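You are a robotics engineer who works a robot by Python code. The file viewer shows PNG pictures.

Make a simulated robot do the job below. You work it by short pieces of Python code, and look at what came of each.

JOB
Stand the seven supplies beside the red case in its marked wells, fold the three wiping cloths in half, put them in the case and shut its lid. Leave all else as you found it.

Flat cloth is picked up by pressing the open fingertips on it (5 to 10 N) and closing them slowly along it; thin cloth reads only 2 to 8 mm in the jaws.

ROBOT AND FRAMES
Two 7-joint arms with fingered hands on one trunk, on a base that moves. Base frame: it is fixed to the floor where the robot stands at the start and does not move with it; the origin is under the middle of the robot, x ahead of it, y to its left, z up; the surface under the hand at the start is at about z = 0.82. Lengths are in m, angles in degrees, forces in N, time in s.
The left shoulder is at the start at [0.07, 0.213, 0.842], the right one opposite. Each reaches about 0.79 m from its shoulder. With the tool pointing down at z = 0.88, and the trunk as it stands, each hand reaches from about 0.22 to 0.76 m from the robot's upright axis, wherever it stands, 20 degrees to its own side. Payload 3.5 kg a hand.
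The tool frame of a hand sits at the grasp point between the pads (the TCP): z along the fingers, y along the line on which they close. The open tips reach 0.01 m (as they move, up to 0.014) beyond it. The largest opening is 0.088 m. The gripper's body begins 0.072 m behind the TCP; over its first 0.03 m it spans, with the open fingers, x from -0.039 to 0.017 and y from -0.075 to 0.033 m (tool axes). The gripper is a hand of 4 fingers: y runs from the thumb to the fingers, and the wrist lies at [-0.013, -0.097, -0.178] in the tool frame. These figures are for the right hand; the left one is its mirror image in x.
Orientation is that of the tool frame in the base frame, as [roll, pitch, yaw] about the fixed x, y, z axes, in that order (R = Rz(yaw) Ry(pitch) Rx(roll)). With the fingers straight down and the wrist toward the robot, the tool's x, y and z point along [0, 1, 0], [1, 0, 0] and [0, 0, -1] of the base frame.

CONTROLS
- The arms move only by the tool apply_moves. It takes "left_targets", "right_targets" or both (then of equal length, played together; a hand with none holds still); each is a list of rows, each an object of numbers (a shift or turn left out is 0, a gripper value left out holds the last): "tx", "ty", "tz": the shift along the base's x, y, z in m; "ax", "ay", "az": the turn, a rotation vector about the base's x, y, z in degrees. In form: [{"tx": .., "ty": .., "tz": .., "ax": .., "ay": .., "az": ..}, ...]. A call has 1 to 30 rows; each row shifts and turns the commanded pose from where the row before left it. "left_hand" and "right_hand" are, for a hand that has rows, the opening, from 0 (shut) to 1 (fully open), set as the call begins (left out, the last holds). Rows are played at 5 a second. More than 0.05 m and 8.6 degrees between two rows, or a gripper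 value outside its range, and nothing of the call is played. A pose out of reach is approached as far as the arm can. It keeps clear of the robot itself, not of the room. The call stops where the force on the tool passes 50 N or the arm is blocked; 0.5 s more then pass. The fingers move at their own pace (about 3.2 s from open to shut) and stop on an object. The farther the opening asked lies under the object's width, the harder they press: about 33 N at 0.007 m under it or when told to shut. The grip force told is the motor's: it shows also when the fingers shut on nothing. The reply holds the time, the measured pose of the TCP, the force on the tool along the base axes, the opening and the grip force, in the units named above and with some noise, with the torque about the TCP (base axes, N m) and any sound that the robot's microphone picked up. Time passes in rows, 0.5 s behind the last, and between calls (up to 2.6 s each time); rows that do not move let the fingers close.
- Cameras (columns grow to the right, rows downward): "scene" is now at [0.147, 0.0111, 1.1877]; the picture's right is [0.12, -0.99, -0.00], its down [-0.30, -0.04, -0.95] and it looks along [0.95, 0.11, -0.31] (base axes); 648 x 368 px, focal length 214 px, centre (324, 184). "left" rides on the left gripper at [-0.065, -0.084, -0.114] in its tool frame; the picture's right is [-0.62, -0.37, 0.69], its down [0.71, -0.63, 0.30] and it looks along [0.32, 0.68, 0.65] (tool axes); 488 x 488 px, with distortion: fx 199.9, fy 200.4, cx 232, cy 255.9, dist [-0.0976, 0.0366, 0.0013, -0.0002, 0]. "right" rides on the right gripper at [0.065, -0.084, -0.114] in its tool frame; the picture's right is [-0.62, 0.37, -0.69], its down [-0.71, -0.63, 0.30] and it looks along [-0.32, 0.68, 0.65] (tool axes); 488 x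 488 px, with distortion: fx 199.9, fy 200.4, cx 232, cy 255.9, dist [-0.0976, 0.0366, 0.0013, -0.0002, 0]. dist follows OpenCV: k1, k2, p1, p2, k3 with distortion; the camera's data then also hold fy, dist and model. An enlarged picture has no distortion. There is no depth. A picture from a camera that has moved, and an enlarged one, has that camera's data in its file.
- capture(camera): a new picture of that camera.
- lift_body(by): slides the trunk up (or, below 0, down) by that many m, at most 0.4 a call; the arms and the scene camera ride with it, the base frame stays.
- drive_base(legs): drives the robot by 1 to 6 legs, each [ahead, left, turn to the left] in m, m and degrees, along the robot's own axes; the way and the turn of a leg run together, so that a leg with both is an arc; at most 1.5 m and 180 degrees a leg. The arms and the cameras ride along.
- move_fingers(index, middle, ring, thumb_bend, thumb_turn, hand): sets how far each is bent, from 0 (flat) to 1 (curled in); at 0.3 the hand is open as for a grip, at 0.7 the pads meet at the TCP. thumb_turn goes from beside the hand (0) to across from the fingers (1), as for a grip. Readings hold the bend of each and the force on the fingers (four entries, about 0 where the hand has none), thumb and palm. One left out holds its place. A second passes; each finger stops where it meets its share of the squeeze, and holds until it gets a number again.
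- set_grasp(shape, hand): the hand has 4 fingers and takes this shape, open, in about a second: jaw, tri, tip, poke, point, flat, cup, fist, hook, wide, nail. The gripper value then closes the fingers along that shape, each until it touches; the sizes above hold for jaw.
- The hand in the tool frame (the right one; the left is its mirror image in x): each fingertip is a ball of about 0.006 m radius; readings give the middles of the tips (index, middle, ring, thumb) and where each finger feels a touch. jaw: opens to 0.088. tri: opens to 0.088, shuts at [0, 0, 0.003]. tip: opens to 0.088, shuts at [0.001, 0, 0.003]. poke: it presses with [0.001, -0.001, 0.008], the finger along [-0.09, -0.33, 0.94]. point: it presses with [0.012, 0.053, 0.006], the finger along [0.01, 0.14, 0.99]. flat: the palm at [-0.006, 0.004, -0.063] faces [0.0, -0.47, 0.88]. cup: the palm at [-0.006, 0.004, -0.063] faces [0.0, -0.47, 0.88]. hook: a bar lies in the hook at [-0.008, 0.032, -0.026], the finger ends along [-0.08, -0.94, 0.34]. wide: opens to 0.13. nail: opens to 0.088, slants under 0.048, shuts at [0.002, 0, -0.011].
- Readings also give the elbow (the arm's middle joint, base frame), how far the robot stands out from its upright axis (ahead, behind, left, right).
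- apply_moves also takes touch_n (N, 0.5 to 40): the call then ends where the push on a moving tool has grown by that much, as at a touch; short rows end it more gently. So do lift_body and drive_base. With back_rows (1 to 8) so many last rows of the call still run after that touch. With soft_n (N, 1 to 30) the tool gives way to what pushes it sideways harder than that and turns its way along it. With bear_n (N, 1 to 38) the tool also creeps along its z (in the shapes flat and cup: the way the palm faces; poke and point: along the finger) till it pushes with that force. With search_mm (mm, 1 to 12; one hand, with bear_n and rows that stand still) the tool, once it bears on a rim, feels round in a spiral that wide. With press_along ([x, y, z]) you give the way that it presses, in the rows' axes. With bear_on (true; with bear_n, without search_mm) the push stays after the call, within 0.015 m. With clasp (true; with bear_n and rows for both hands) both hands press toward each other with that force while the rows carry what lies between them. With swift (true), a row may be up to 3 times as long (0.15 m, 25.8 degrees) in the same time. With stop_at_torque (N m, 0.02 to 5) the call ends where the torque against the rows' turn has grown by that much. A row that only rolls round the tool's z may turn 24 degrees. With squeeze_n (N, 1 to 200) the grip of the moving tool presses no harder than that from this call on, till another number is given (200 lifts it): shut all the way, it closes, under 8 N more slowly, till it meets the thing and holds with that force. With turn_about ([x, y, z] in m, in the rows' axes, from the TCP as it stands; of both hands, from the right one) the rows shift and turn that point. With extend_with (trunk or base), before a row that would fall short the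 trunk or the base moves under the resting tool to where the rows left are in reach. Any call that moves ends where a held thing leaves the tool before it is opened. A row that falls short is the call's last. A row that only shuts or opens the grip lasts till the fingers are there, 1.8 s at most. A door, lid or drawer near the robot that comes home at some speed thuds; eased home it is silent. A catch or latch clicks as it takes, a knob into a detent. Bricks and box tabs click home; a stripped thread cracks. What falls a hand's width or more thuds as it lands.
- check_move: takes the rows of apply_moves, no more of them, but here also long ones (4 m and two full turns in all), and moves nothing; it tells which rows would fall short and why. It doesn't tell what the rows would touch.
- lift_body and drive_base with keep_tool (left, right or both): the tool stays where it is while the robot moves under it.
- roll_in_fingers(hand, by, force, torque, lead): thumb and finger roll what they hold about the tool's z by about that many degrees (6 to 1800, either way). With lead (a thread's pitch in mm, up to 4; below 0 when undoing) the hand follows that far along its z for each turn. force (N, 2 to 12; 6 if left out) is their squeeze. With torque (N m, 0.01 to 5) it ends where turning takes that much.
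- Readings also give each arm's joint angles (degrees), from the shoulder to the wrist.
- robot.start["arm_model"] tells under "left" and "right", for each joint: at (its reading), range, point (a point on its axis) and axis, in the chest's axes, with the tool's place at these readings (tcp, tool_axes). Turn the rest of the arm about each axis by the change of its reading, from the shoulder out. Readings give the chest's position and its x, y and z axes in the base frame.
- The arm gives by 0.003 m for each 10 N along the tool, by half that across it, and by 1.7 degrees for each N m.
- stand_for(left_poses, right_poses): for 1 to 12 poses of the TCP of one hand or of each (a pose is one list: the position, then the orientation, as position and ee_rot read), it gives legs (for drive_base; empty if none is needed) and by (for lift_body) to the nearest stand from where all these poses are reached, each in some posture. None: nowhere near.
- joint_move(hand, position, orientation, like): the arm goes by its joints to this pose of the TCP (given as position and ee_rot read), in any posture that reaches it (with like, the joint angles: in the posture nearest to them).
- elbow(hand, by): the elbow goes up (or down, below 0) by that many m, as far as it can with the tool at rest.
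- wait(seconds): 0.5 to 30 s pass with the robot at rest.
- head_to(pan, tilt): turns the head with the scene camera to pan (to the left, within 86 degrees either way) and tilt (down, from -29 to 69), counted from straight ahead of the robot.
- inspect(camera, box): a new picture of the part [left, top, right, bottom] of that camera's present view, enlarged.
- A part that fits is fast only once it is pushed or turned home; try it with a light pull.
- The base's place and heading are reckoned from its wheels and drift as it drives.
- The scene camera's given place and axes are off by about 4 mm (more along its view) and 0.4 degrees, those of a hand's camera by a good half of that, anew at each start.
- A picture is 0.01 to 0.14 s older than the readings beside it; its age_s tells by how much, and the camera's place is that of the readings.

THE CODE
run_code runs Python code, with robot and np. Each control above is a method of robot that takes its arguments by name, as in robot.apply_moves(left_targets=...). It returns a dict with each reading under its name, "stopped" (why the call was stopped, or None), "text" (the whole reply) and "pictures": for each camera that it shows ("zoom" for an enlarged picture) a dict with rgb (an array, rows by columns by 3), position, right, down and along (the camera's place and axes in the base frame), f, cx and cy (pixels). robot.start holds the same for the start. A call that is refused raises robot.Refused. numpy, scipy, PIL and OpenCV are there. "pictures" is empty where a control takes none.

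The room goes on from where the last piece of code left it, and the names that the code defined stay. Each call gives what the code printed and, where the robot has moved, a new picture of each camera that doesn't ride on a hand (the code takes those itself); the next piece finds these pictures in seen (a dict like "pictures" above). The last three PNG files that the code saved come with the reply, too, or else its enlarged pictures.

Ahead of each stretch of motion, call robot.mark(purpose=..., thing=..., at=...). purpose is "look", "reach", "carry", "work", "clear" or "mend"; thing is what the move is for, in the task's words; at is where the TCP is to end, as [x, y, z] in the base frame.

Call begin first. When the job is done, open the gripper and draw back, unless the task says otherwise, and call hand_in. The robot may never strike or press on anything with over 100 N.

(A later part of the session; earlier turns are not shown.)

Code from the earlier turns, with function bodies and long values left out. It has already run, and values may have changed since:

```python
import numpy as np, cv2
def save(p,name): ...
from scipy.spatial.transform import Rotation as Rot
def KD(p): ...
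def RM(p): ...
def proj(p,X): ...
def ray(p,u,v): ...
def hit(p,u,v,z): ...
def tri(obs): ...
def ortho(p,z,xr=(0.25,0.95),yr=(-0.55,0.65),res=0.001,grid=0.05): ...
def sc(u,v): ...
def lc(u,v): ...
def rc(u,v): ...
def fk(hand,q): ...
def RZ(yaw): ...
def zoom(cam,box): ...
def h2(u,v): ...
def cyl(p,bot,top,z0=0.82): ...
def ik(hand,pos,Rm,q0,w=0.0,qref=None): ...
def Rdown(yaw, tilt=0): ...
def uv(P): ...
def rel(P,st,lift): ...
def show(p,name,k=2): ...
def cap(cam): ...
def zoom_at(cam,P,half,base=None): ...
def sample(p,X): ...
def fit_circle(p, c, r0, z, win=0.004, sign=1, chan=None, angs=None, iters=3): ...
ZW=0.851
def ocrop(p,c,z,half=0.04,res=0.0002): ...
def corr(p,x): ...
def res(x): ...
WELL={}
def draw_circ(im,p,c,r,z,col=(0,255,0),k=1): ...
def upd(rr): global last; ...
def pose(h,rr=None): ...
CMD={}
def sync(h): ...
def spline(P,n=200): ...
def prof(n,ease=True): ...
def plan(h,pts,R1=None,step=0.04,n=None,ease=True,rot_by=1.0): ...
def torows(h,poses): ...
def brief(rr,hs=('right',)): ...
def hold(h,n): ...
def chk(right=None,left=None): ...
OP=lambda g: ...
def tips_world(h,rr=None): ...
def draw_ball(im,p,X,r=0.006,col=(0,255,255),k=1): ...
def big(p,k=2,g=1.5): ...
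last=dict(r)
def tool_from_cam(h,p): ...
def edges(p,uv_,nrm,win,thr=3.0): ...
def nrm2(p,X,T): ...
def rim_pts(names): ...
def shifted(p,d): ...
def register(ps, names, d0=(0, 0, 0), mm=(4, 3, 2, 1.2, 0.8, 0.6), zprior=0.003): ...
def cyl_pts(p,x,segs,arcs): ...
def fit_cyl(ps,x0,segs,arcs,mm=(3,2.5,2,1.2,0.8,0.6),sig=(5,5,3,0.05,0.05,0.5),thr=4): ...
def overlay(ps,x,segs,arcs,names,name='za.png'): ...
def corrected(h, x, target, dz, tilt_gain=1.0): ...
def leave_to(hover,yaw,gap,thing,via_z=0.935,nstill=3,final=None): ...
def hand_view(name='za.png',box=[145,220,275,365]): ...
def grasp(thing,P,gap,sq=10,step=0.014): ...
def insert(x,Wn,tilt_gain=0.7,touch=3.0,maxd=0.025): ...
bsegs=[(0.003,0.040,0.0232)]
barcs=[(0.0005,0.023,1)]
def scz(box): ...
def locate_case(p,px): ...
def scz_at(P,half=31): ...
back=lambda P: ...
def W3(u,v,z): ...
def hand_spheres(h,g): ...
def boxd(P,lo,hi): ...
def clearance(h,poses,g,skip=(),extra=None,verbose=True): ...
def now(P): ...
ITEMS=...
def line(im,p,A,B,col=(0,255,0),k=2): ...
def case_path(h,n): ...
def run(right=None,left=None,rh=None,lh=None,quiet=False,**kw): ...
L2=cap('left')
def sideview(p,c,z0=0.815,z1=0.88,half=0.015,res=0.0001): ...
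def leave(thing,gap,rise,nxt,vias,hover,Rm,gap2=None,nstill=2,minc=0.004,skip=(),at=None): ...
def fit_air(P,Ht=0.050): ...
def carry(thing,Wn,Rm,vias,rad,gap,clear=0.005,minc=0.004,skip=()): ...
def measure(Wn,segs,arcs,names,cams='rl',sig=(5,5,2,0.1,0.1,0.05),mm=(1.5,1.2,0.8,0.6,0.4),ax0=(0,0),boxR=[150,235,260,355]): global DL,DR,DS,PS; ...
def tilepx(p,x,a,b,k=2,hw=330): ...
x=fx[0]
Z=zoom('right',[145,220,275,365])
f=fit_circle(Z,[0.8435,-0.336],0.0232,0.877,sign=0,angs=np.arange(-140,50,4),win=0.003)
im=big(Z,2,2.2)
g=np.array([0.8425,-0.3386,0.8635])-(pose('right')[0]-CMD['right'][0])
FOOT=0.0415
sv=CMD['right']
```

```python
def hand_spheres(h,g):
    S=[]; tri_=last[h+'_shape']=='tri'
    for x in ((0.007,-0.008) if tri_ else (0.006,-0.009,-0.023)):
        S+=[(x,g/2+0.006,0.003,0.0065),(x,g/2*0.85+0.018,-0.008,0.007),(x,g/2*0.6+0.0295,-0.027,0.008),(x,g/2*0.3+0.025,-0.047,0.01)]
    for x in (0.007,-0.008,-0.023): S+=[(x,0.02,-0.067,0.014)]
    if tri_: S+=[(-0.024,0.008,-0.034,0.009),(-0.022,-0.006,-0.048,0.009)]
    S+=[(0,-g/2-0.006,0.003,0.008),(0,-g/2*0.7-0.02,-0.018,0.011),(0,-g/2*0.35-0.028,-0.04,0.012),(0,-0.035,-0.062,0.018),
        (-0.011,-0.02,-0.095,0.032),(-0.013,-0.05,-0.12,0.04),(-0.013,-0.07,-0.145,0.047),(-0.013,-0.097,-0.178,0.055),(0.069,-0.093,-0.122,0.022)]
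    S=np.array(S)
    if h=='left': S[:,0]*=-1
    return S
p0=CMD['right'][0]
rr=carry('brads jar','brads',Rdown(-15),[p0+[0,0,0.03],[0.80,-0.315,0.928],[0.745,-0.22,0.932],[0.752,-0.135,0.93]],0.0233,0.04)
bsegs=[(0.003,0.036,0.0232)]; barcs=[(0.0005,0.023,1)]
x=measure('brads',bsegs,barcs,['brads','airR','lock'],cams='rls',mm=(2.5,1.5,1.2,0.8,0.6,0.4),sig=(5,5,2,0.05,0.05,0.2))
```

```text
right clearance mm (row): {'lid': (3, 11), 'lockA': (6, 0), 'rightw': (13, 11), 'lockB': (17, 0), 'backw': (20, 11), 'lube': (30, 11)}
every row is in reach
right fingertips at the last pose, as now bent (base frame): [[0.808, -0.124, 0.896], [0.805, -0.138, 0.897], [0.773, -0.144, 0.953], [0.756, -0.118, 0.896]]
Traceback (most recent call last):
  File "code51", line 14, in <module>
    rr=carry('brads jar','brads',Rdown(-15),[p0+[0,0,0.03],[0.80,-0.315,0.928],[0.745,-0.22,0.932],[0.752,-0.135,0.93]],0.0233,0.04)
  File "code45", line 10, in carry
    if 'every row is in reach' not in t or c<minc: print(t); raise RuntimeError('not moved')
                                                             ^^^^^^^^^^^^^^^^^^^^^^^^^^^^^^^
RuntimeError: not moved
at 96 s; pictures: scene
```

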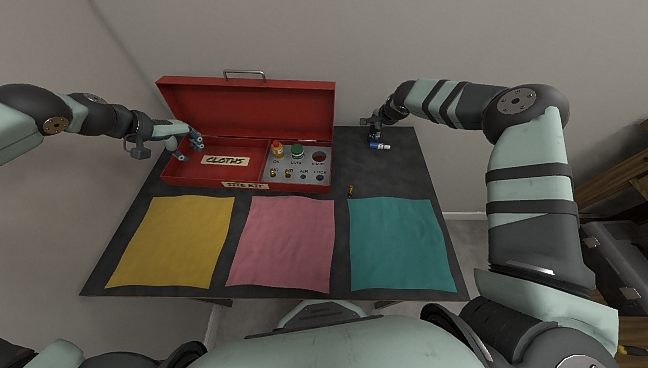

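```python
rr=carry('brads jar','brads',Rdown(-15),[p0+[0,0,0.03],[0.80,-0.315,0.928],[0.745,-0.22,0.932],[0.752,-0.135,0.93]],0.0233,0.04,minc=0.002)
bsegs=[(0.003,0.036,0.0232)]; barcs=[(0.0005,0.023,1)]
x=measure('brads',bsegs,barcs,['brads','airR','lock'],cams='rls',mm=(2.5,1.5,1.2,0.8,0.6,0.4),sig=(5,5,2,0.05,0.05,0.2))
```

```text
right clearance mm (row): {'lid': (3, 11), 'lockA': (6, 0), 'rightw': (13, 11), 'lockB': (17, 0), 'backw': (20, 11), 'lube': (30, 11)}
t 98.8 stopped None
  right [0.7834, -0.1237, 0.8997] [180.0, -0.1, 75.2] F [0.2, -0.1, -1.6] gap 0.0376 grip 11.8 ff [6.0, 5.4, 0.1, 0.0, 11.2, 0.0] elbow [0.509, -0.2551, 1.2299]
  > right joints allow a turn about the tool's z of: [40.0, -120.0]
reg (array([-0.0013,  0.0034, -0.0023]), 86, 103) (array([-0.0026, -0.0028, -0.002 ]), 36, 42) (array([ 0.0003,  0.0001, -0.0003]), 91, 99)
inl (229, 265) offset mm [-0.33  1.11  6.55] tilt [0.7  0.62] dr -0.24 in hand [ 0.0007 -0.0015  0.0399]
at 99 s; pictures: scene, za.png
```

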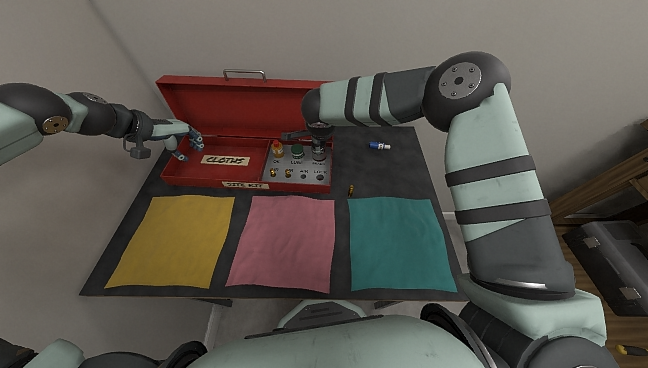

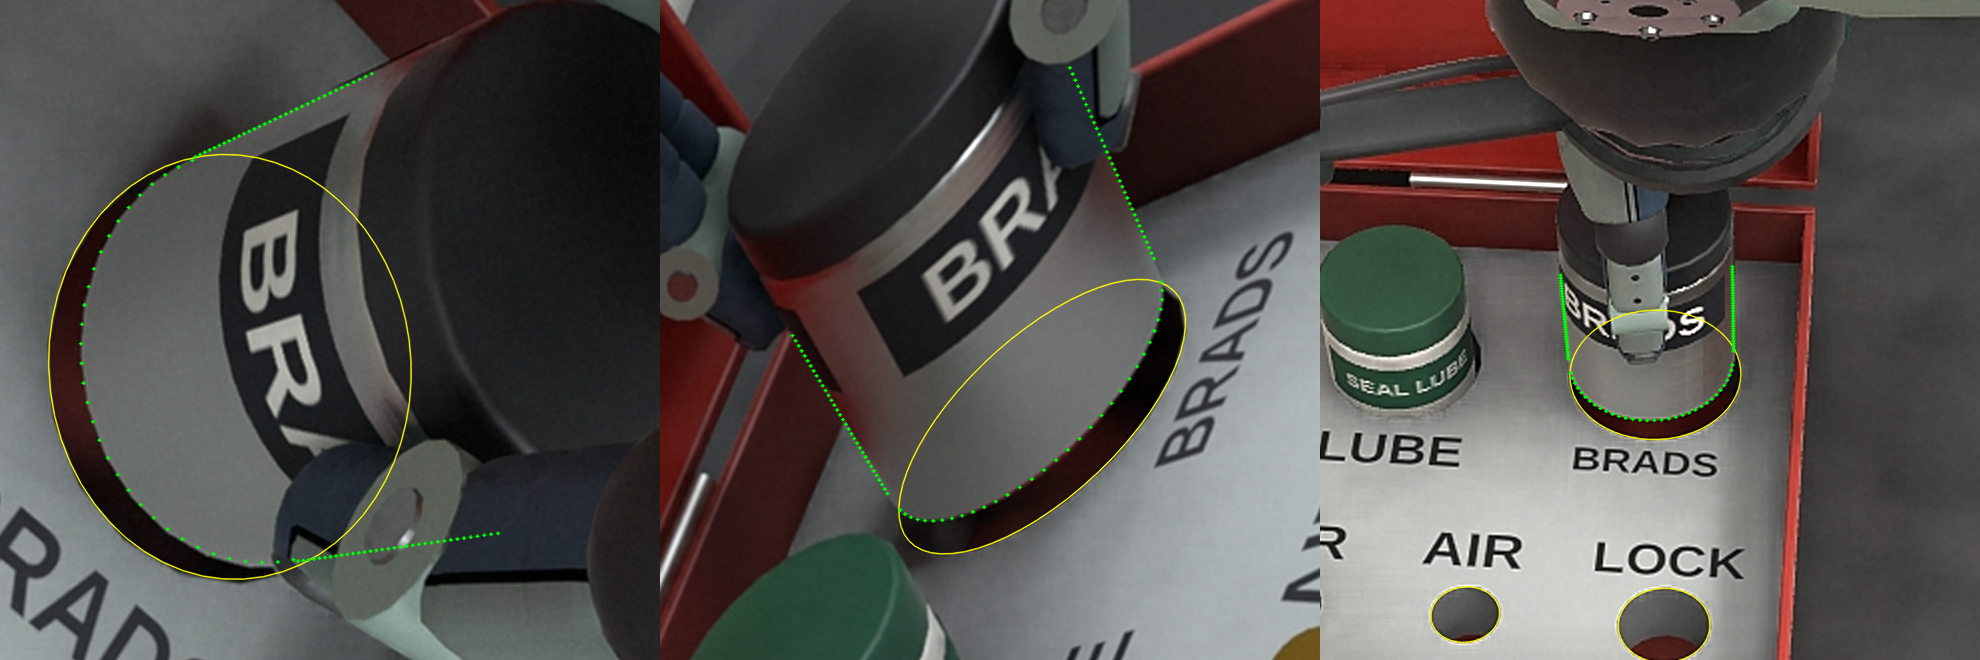

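```python
FOOT=0.04
dep=insert(x,'brads',tilt_gain=0.7,touch=3.5)
Zl=scz([350,128,410,162]); show(big(Zl),'za.png',1)
show(big(zoom_at('left',WELL['brads']+[0,0,0.012],55,L2)),'zb.png',1)
```

```text
t 100.9 stopped stopped in row 7 (right hand): the force on the tool changed by as much as was asked; the commanded pose now lies on the row's line, as far along as the tool got
  right [0.7833, -0.125, 0.8722] [179.5, -0.5, 74.7] F [0.0, 0.0, -1.1] gap 0.0374 grip 12.5 ff [6.1, 5.6, 0.1, 0.1, 11.6, 0.0] elbow [0.5151, -0.2547, 1.2151]
  > right joints allow a turn about the tool's z of: [40.0, -120.0]
  > stopped in row 7 (right hand): the force on the tool changed by as much as was asked; the commanded pose now lies on the row's line, as far along as the tool got
depth mm 20.9
at 101 s; pictures: scene, za.png, zb.png
```

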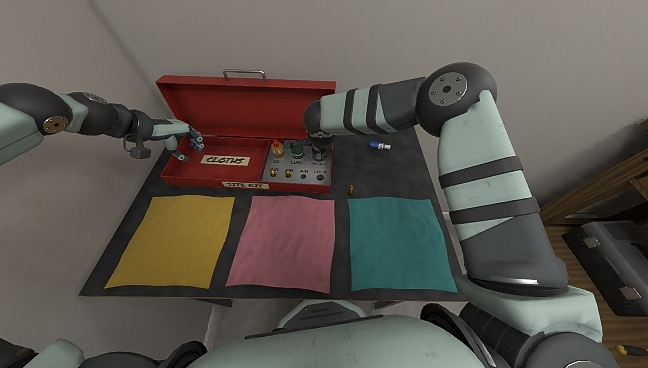

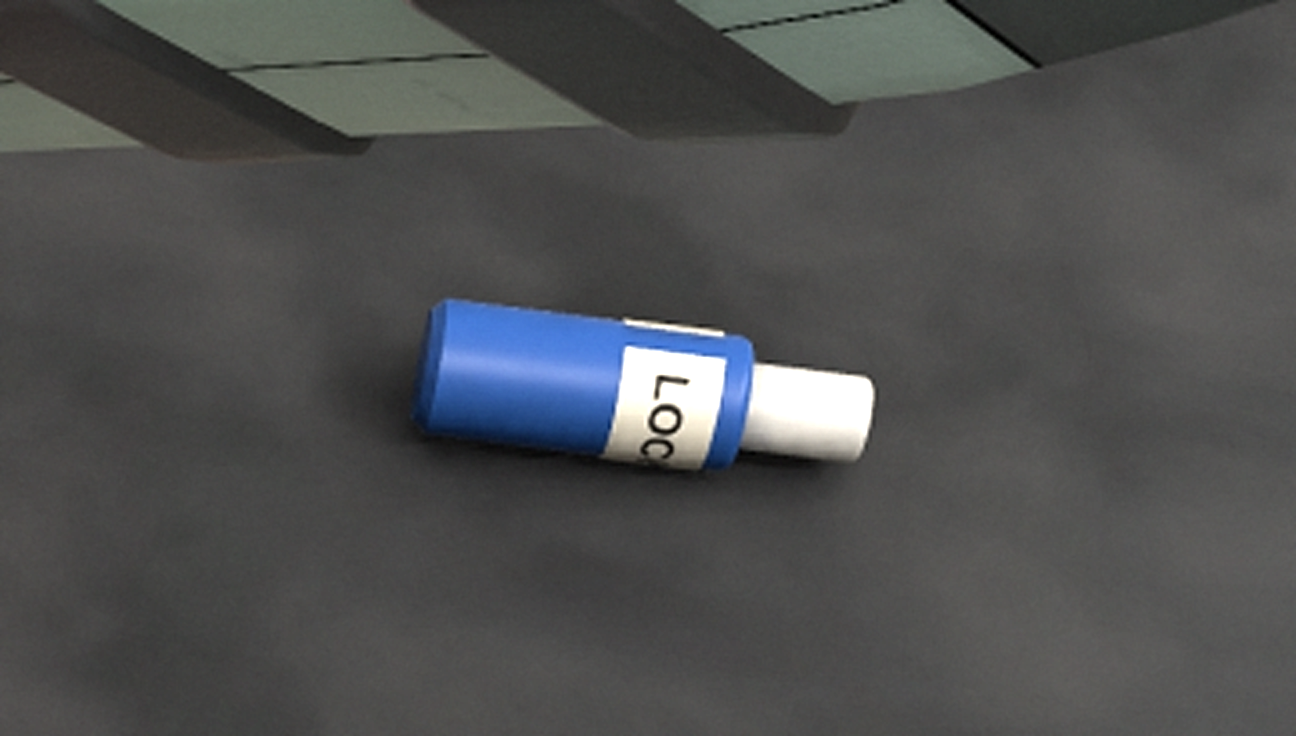

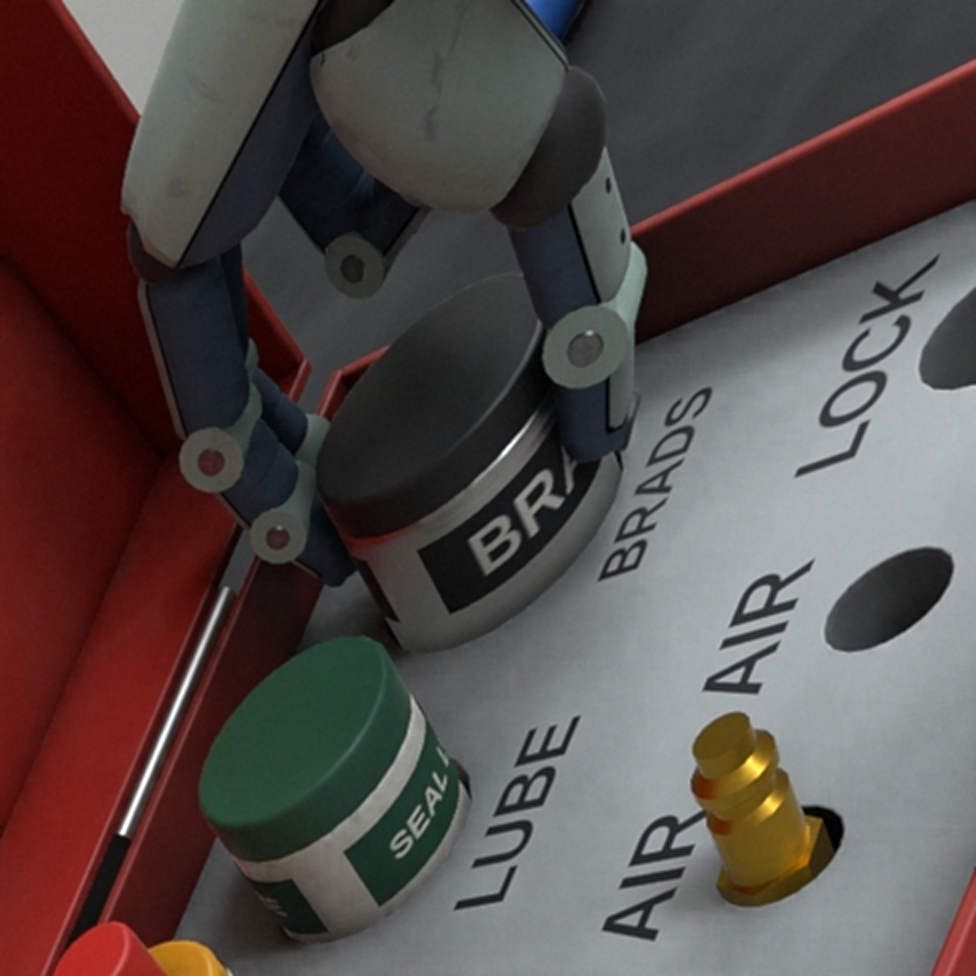

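```python
zc=0.8308
A=hit(Zl,*h2(429,365),zc); B=hit(Zl,*h2(741,404),zc); C=hit(Zl,*h2(866,419),zc)
print(A,B,C,np.linalg.norm(B-A),np.linalg.norm(C-A)); axl=(C-A)/np.linalg.norm(C-A); print(axl,np.degrees(np.arctan2(axl[1],axl[0])))
print('width',np.linalg.norm(hit(Zl,*h2(560,313),zc)-hit(Zl,*h2(540,447),zc)))
yawL=np.degrees(np.arctan2(axl[1],axl[0]))+90
def Rlean(yaw,side,tilt=0): # side>0: the wrist leans to the right (about the tool's y)
    R_=Rdown(yaw,tilt); return Rot.from_rotvec(R_[:,1]*np.radians(side)).as_matrix()@R_
print(yawL,Rlean(yawL,45))
ITEMS['brads']=(WELL['brads'],0.024,0.885); ITEMS.pop('lockA',None); ITEMS.pop('lockB',None)
st=(0.1878,-0.0225,-4.0); qR=np.array(last['right_joint angles'])
def ikw(h,P,Rm,q0,st=None,lift=0.258):
    st=st or (0.1878,-0.0225,-4.0)
    return ik(h,rel(P,st,lift),Rot.from_euler('z',-st[2],degrees=True).as_matrix()@Rm,q0)
sv=CMD['right']
for a in (30,40,45,50,60):
    G=A+axl*0.040; G[2]=0.835; Rp=Rlean(yawL,a); q,e,an=ikw('right',G,Rp,qR); print('pick',a,q.round(0),round(e,1),round(an,1),end=' ')
    CMD['right']=(G+[0,0,0.03],Rp); clearance('right',[(G,Rp)],0.034)
    for yaw in (-15,10,35):
        T=WELL['lock']+[0,0,0.022]; Rq=Rlean(yaw,a-90); q,e,an=ikw('right',T,Rq,qR); print('    place',yaw,q.round(0),round(e,1),round(an,1),end=' ')
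        CMD['right']=(T+[0,0,0.03],Rq); clearance('right',[(T,Rq)],0.028)
CMD['right']=sv
```

```text
[ 0.8134 -0.3115  0.8308] [ 0.7941 -0.359   0.8308] [ 0.7866 -0.3779  0.8308] 0.05126456379623297 0.07160943637281578
[-0.3747 -0.9272  0.    ] -112.00481275482575
width 0.03137488601592598
-22.00481275482575 [[ 0.2649  0.9272  0.2649]
 [ 0.6556 -0.3747  0.6556]
 [ 0.7071 -0.     -0.7071]]
pick 30 [109.  48.  40.  85.  13.   3. -21.] 0.0 0.0 right clearance mm (row): {'table': (2, 0)}
    place -15 [115. -23.  41.  79.  84.  -4. -13.] 55.5 13.5 right clearance mm (row): {'front': (1, 0), 'plate': (8, 0), 'rightw': (18, 0), 'brads': (19, 0), 'airM': (24, 0)}
    place 10 [115. -23.  45.  89.  84.  15. -17.] 24.5 6.2 right clearance mm (row): {'front': (-1, 0), 'plate': (8, 0), 'rightw': (11, 0), 'airM': (22, 0)}
    place 35 [117. -23.  44. 106.  81.  35. -14.] 0.0 0.0 right clearance mm (row): {'front': (0, 0), 'rightw': (5, 0), 'plate': (8, 0)}
pick 40 [104.  53.  43.  83.   4.  -1. -21.] 0.0 0.0 right clearance mm (row): {'table': (1, 0)}
    place -15 [115. -23.  43.  78.  84.  -5.  -8.] 34.7 8.4 right clearance mm (row): {'front': (3, 0), 'plate': (8, 0), 'rightw': (17, 0), 'brads': (20, 0)}
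    place 10 [115. -23.  48.  89.  84.  13. -12.] 3.8 1.0 right clearance mm (row): {'front': (2, 0), 'plate': (8, 0), 'rightw': (11, 0), 'brads': (29, 0)}
    place 35 [122. -16.  45. 110.  69.  33. -19.] 0.0 0.0 right clearance mm (row): {'front': (3, 0), 'rightw': (5, 0), 'plate': (8, 0)}
pick 45 [105.  51.  34.  82.  -8.  -3. -15.] 0.0 0.0 right clearance mm (row): {'table': (1, 0)}
    place -15 [115. -23.  45.  77.  84.  -5.  -6.] 24.2 5.8 right clearance mm (row): {'front': (4, 0), 'plate': (8, 0), 'rightw': (16, 0), 'brads': (19, 0)}
    place 10 [119. -23.  46.  92.  78.  10.  -9.] 0.0 0.0 right clearance mm (row): {'front': (3, 0), 'plate': (8, 0), 'rightw': (11, 0), 'brads': (29, 0)}
    place 35 [122. -10.  47. 111.  65.  33. -23.] 0.0 0.0 right clearance mm (row): {'front': (5, 0), 'rightw': (5, 0), 'plate': (8, 0)}
pick 50 [104.  50.  29.  80. -17.  -4. -10.] 0.0 0.0 right clearance mm (row): {'table': (0, 0)}
    place -15 [115. -23.  46.  76.  84.  -5.  -4.] 13.6 3.3 right clearance mm (row): {'front': (5, 0), 'plate': (9, 0), 'rightw': (16, 0), 'brads': (19, 0)}
    place 10 [121. -19.  47.  95.  74.  11.  -7.] 0.0 0.0 right clearance mm (row): {'front': (4, 0), 'plate': (9, 0), 'rightw': (12, 0), 'brads': (28, 0)}
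    place 35 [124.  -6.  47. 112.  59.  31. -26.] 0.0 0.0 right clearance mm (row): {'rightw': (5, 0), 'front': (6, 0), 'plate': (9, 0)}
pick 60 [ 94.  53.  37.  75. -26.  -9.  -8.] 0.0 0.0 right clearance mm (row): {'table': (0, 0)}
    place -15 [118. -22.  46.  80.  79.  -6.   4.] 0.0 0.0 right clearance mm (row): {'front': (7, 0), 'plate': (9, 0), 'rightw': (15, 0), 'brads': (19, 0)}
    place 10 [122. -11.  49. 101.  68.  13.  -7.] 0.0 0.0 right clearance mm (row): {'front': (6, 0), 'plate': (9, 0), 'rightw': (12, 0), 'brads': (27, 0)}
    place 35 [122.   5.  51. 113.  52.  29. -35.] 0.0 0.0 right clearance mm (row): {'rightw': (6, 0), 'front': (9, 0), 'plate': (9, 0)}
at 101 s; pictures: none, as the robot has not moved
```

```python
Rp=Rlean(yawL,47); G=A+axl*0.040; G[2]=0.8365
hov=G+[0,0,0.035]
rr=leave('brads jar',0.052,0.028,'thread lock bottle',[[0.755,-0.125,0.915],[0.735,-0.2,0.92],[0.785,-0.335,0.90]],hov,Rp,gap2=0.040,minc=-0.001,at=G)
Z=zoom('right',[130,220,280,370]); im=big(Z)
for X in tips_world('right')[[0,1,3]]: draw_ball(im,Z,X,k=2)
show(im,'za.png',1); show(big(scz([350,118,420,162])),'zb.png',1)
```

```text
right clearance mm (row): {'brads': (5, 0), 'lid': (5, 0), 'backw': (25, 0)}
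t 105.6 stopped None
  right [0.798, -0.3509, 0.8712] [179.9, -47.0, 67.9] F [0.5, -0.3, 0.2] gap 0.04 grip 0.1 ff [0.0, 0.0, 0.0, 0.0, 0.0, 0.1] elbow [0.4001, -0.49, 1.129]
  > right joints allow a turn about the tool's z of: [90.0, -70.0]
at 106 s; pictures: scene, za.png, zb.png
```

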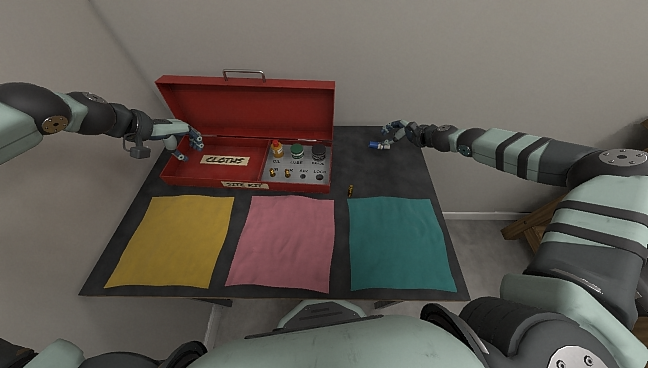

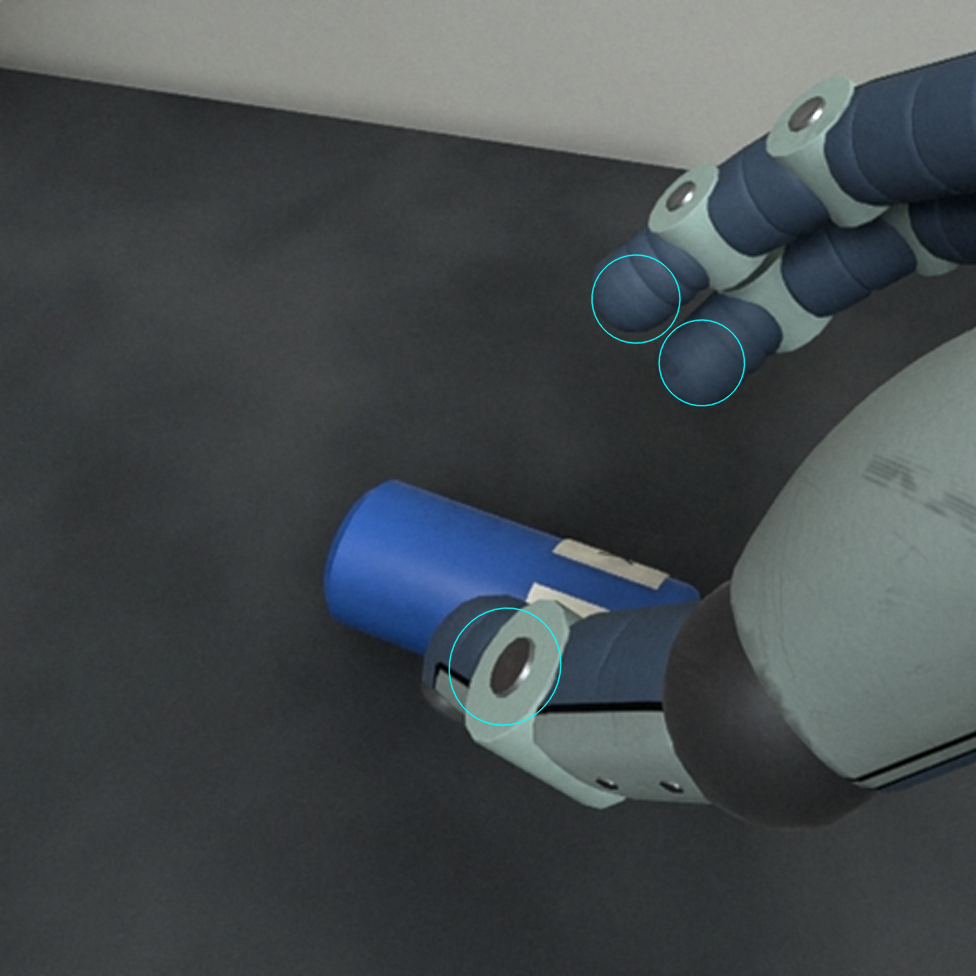

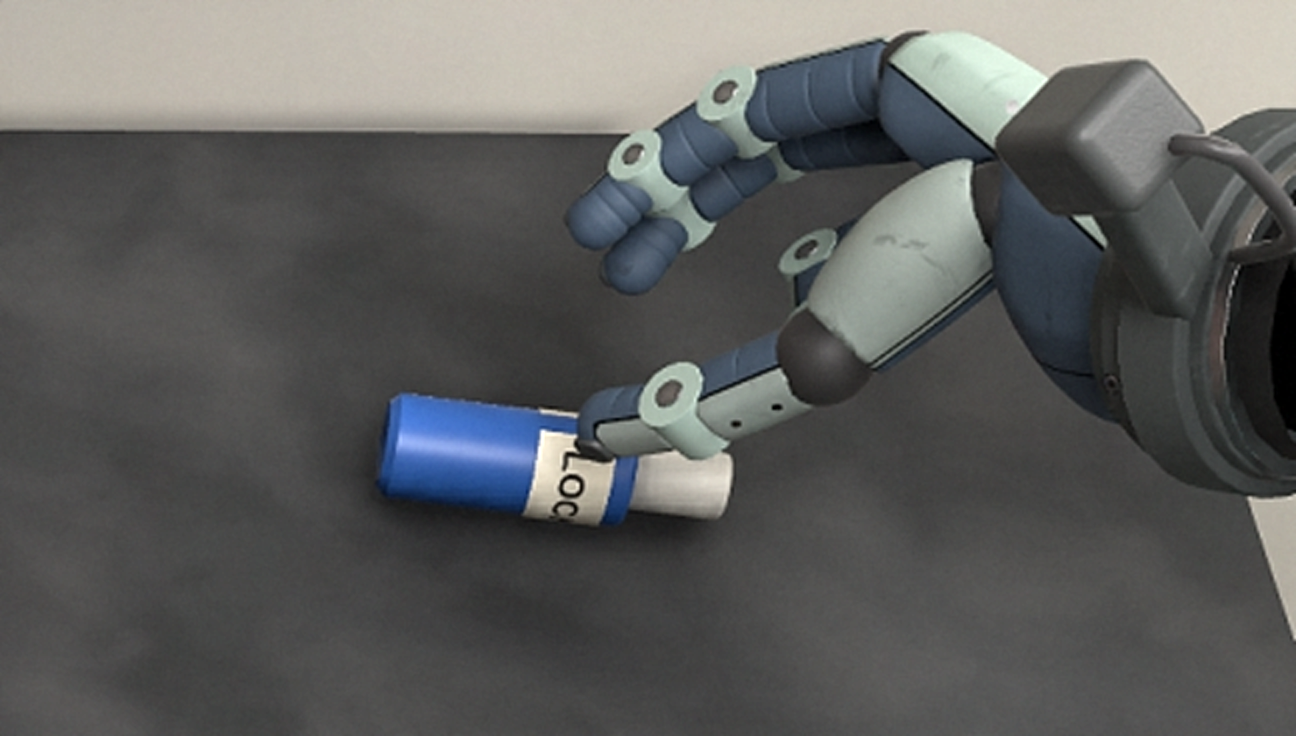

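```python
def rotcam(p,Q):
    q=dict(p)
    for k in ('position','right','down','along'): q[k]=Q@np.array(p[k])
    return q
Q=np.array([np.cross([0,0,1.],axl),[0,0,1.],axl]); print(np.linalg.det(Q))
lsegs=[(0.003,0.047,0.0109)]
Zl2=scz([350,118,420,162])
for pp,nm in ((Z,'hand'),(Zl,'scene')):
  for z0 in (0.831,0.833):
    A0=np.r_[A[:2],z0]
    fx=fit_cyl([rotcam(pp,Q)],np.r_[Q@A0,0,0,0],lsegs,[(0.001,0.0109,-1 if nm=='hand' else 1)] if nm=='hand' else [],mm=(4,3,2,1.2,0.8,0.6),sig=(5,0.01,5,0.1,0.0001,1),thr=1.5)
    x_=fx[0]; foot=Q.T@x_[:3]; ax_=Q.T@np.r_[x_[3:5],1]; print(nm,z0,fx[1:],foot,ax_,'r',0.0109+x_[5],'grip pt',foot+0.04*ax_)
    if nm=='hand': xh=x_
overlay([rotcam(Z,Q)],xh,lsegs,[(0.001,0.0109,-1)],[])
print(pose('right')[0],tips_world('right'))
```

```text
1.0
hand 0.831 (80, 93) [ 0.8119 -0.3153  0.831 ] [-0.3688 -0.9295  0.    ] r 0.011149208322672929 grip pt [ 0.7972 -0.3525  0.831 ]
hand 0.833 (79, 91) [ 0.8115 -0.3136  0.833 ] [-0.3647 -0.9312  0.    ] r 0.010993805098262342 grip pt [ 0.7969 -0.3509  0.833 ]
scene 0.831 (78, 93) [ 0.8131 -0.3114  0.831 ] [-0.3714 -0.9285  0.    ] r 0.01117370061608245 grip pt [ 0.7983 -0.3485  0.831 ]
scene 0.833 (83, 95) [ 0.8113 -0.3106  0.833 ] [-0.371  -0.9286  0.    ] r 0.0111354097392413 grip pt [ 0.7964 -0.3478  0.833 ]
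[ 0.798  -0.3509  0.8712] [[ 0.8245 -0.3538  0.8744]
 [ 0.822  -0.3631  0.8641]
 [ 0.7743 -0.3934  0.8876]
 [ 0.7733 -0.3401  0.8701]]
at 106 s; pictures: za.png
```

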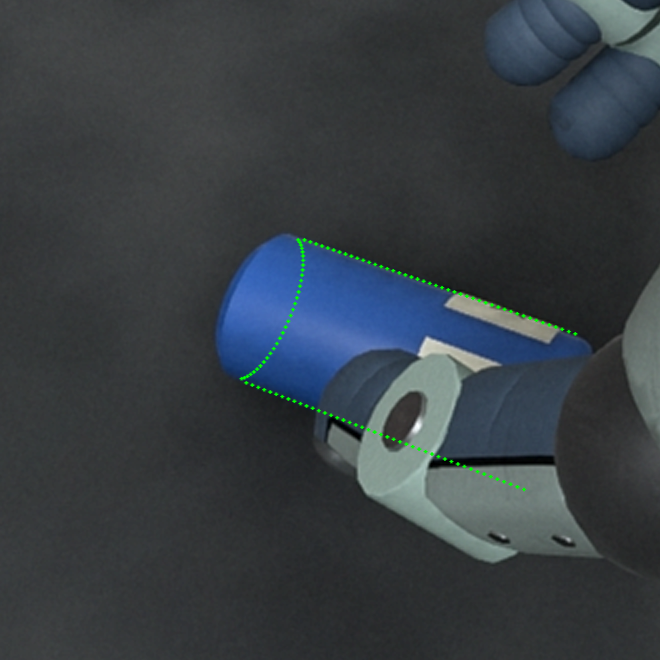

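```python
lsegs=[(0.003,0.047,0.0111)]
fx=fit_cyl([rotcam(Z,Q)],np.r_[Q@np.array([0.8125,-0.3135,0.8315]),0,0,0],lsegs,[(0.0015,0.0111,1)],mm=(3,2,1.2,0.8,0.6),sig=(5,0.01,5,0.1,0.0001,0.1),thr=1.5)
footL=Q.T@fx[0][:3]; axL=Q.T@np.r_[fx[0][3:5],1]; axL/=np.linalg.norm(axL); print(fx[1:],footL,axL)
Gt=footL+axL*0.042; print(Gt,pose('right')[0]); assert np.linalg.norm((Gt-pose('right')[0])[:2])<0.005
Gc=Gt-(pose('right')[0]-CMD['right'][0])
robot.mark(purpose='reach',thing='thread lock bottle',at=[Gt[0],Gt[1],0.835])
rr=run(right=plan('right',[np.r_[Gc[:2],0.843]],step=0.012),rh=OP(0.034),quiet=True)
rr=run(right=plan('right',[np.r_[Gc[:2],0.8343]],n=3,ease=False),touch_n=1.5)
rr=run(right=hold('right',3),rh=0,squeeze_n=8); print(rr['right_fingertips'])
Z=zoom('right',[130,220,280,370]); show(big(Z),'za.png',1); show(big(scz([350,118,420,162])),'zb.png',1)
```

```text
(100, 113) [ 0.8129 -0.312   0.8315] [-0.3637 -0.9315  0.    ]
[ 0.7976 -0.3512  0.8315] [ 0.798  -0.3509  0.8712]
t 108.1 stopped None
  right [0.798, -0.3504, 0.8333] [179.8, -46.8, 67.9] F [0.5, -0.3, 0.4] gap 0.0347 grip 0.0 ff [0.1, 0.2, 0.0, 0.0, 0.0, 0.0] elbow [0.411, -0.485, 1.1111]
  > right joints allow a turn about the tool's z of: [90.0, -70.0]
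t 110.0 stopped None
  right [0.798, -0.3505, 0.8334] [179.8, -46.8, 67.9] F [0.6, -0.2, 0.4] gap 0.0185 grip 7.9 ff [3.4, 3.8, 0.1, 0.0, 6.8, 0.1] elbow [0.411, -0.485, 1.1111]
  > right joints allow a turn about the tool's z of: [90.0, -70.0]
[[0.0067, 0.0136, 0.0029], [-0.0066, 0.0153, 0.0034], [-0.0216, -0.0056, -0.0516], [-0.0003, -0.0151, 0.0021]]
at 110 s; pictures: scene, za.png, zb.png
```

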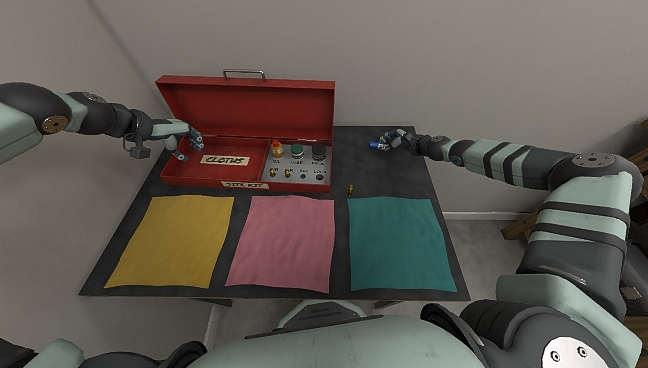

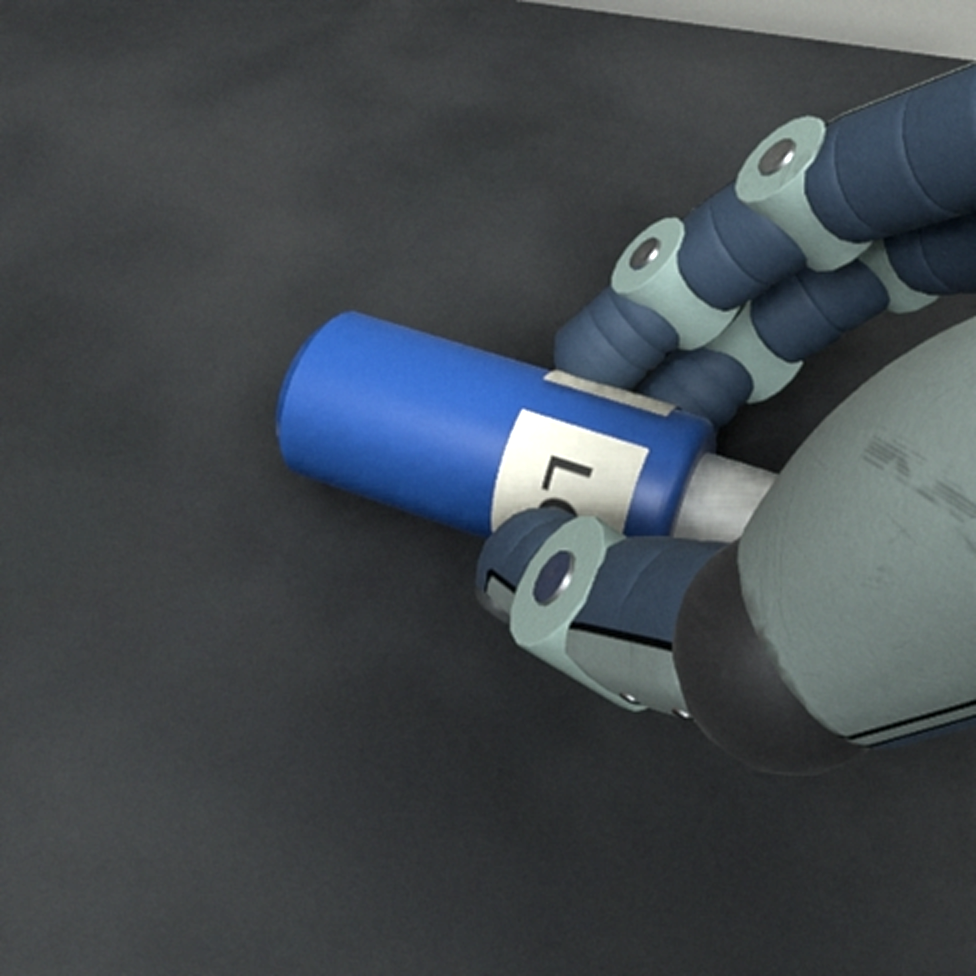

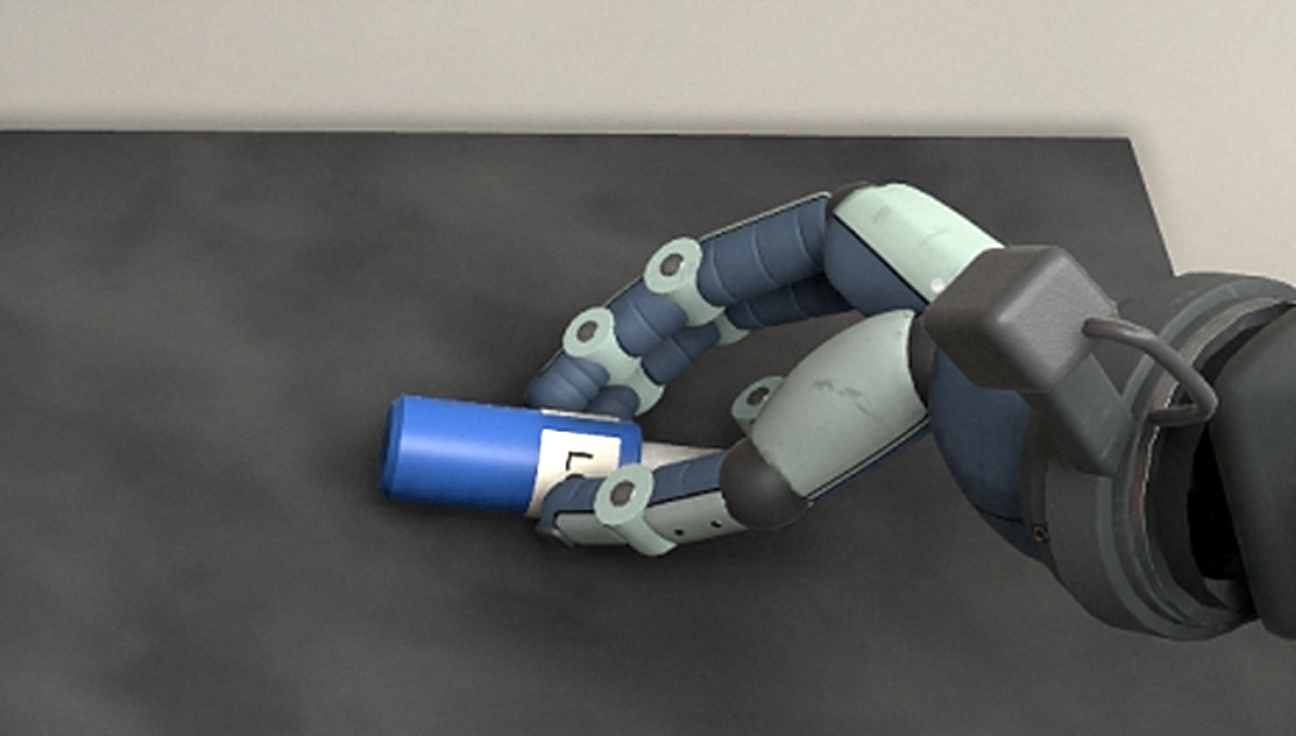

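```python
pt,Rt=pose('right'); INH=Rt.T@(footL-pt); axh=Rt.T@axL; print(INH,axh)
Rq=Rlean(20,-43); a_=Rq@axh; Rq=Rot.from_rotvec(np.cross(a_,[0,0,1.])).as_matrix()@Rq; print(Rq@axh)
FOOT=-(Rq@INH)[2]; print(FOOT)
DR=np.array([-0.0015,0.004,-0.0028])
p0=CMD['right'][0]; T=WELL['lock']-DR+[0,0,0.007]-Rq@INH
up=plan('right',[p0+[0,0,0.025]],n=2,ease=False); sv=CMD['right']; CMD['right']=up[-1]
pl_=up+plan('right',[[0.785,-0.335,0.90],[0.735,-0.23,0.94],T+[0.002,-0.008,0.028],T],Rq,rot_by=0.9); CMD['right']=sv; print(len(pl_))
held=[(*(INH+axh*h),0.0112) for h in (0.011,0.025,0.04,0.06)]
c=clearance('right',pl_[1:],0.02,extra=held); chk(right=pl_+[(T-[0,0,0.029],Rq)])
```

```text
[ 0.0268 -0.0008  0.0314] [-0.6845  0.016  -0.7289]
[0. 0. 1.]
0.0412393842055765
20
right clearance mm (row): {'table': (8, 0), 'plate': (10, 18), 'rightw': (15, 18), 'front': (28, 18)}
every row is in reach
right fingertips at the last pose, as now bent (base frame): [[0.708, -0.102, 0.866], [0.713, -0.111, 0.875], [0.683, -0.092, 0.924], [0.683, -0.115, 0.871]]
at 110 s; pictures: scene
```

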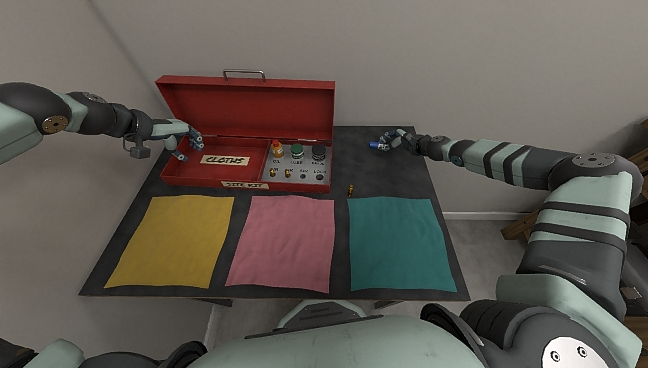

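```python
robot.mark(purpose='carry',thing='thread lock bottle',at=list(T-[0,0,0.029]))
rr=run(right=pl_); print(rr['right_joint angles'],rr['right_fingertips'])
larcs=[(0.0008,0.0108,1)]
x=measure('lock',lsegs,larcs,['airR','lock'],cams='rls',mm=(3,2,1.2,0.8,0.6,0.4),sig=(5,5,2,0.1,0.1,0.1),boxR=[135,215,255,345])
```

```text
t 115.2 stopped None
  right [0.6963, -0.1091, 0.9013] [178.6, 43.2, 108.9] F [0.1, -0.2, -0.1] gap 0.0164 grip 8.6 ff [2.4, 3.7, 0.0, 0.0, 6.1, 0.0] elbow [0.4802, -0.1531, 1.255]
  > right joints allow a turn about the tool's z of: [0.0, -100.0]
[127.9, -16.3, 47.8, 105.6, 70.2, 16.4, -10.9] [[0.0078, 0.013, 0.0032], [-0.0066, 0.0153, 0.0034], [-0.021, -0.0037, -0.0557], [-0.0003, -0.0151, 0.0021]]
reg (array([-0.0026,  0.0032, -0.0032]), 81, 92) (array([-0.0037,  0.0007,  0.0011]), 34, 40) (array([ 0.0006, -0.001 , -0.0003]), 7, 12)
inl (188, 237) offset mm [ 0.32 -4.52  7.56] tilt [-1.28  2.  ] dr 0.01 in hand [ 0.0238 -0.0002  0.032 ]
at 115 s; pictures: scene, za.png
```

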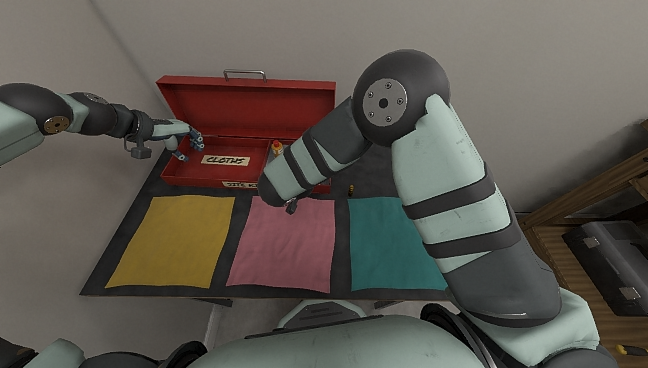

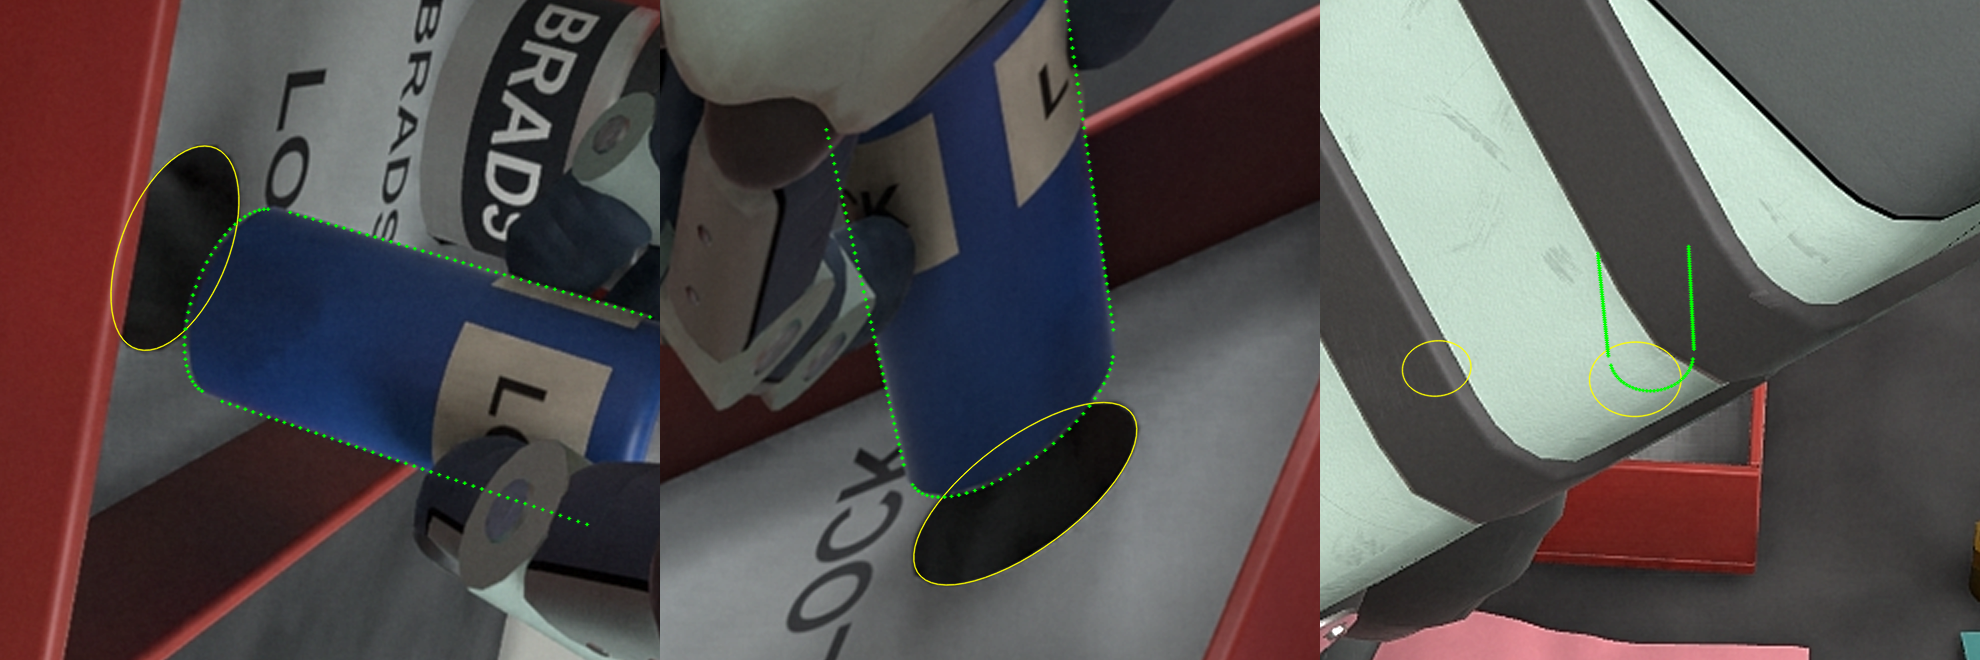

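```python
fx=fit_cyl(PS[:2],x,lsegs,larcs,mm=(1.2,0.8,0.6,0.4),sig=(5,5,2,0.1,0.1,0.1),thr=2); x=fx[0]; print(fx[1:],(x[:3]-WELL['lock'])*1000,np.degrees(x[3:5]))
pt,Rt=pose('right'); INH=Rt.T@(x[:3]-pt-DR); FOOT=0.04
p2,R2_=corrected('right',x,WELL['lock'],-(x[2]-ZW-0.003),0.9)
rr=run(right=plan('right',[p2],R2_,n=2))
x=measure('lock',lsegs,larcs,['airR','lock'],cams='rl',mm=(2,1.2,0.8,0.6,0.4),sig=(5,5,2,0.1,0.1,0.1),boxR=[135,215,255,345])
```

```text
(176, 205) [ 0.3318 -4.5414  7.5792] [-1.3329  2.1134]
t 116.0 stopped None
  right [0.6968, -0.1052, 0.8973] [179.3, 41.0, 109.4] F [0.2, -0.3, -0.2] gap 0.0166 grip 8.5 ff [2.5, 3.9, 0.0, 0.0, 6.4, 0.1] elbow [0.4819, -0.159, 1.2552]
  > right joints allow a turn about the tool's z of: [0.0, -100.0]
reg (array([-0.0026,  0.0031, -0.0032]), 83, 87) (array([-0.0034,  0.0011,  0.0012]), 29, 36) (array([ 0.0005,  0.0002, -0.0003]), 3, 5)
inl (194, 223) offset mm [0.55 0.51 3.19] tilt [-1.09  0.91] dr -0.13 in hand [0.0237 0.0003 0.0323]
at 116 s; pictures: scene, za.png
```

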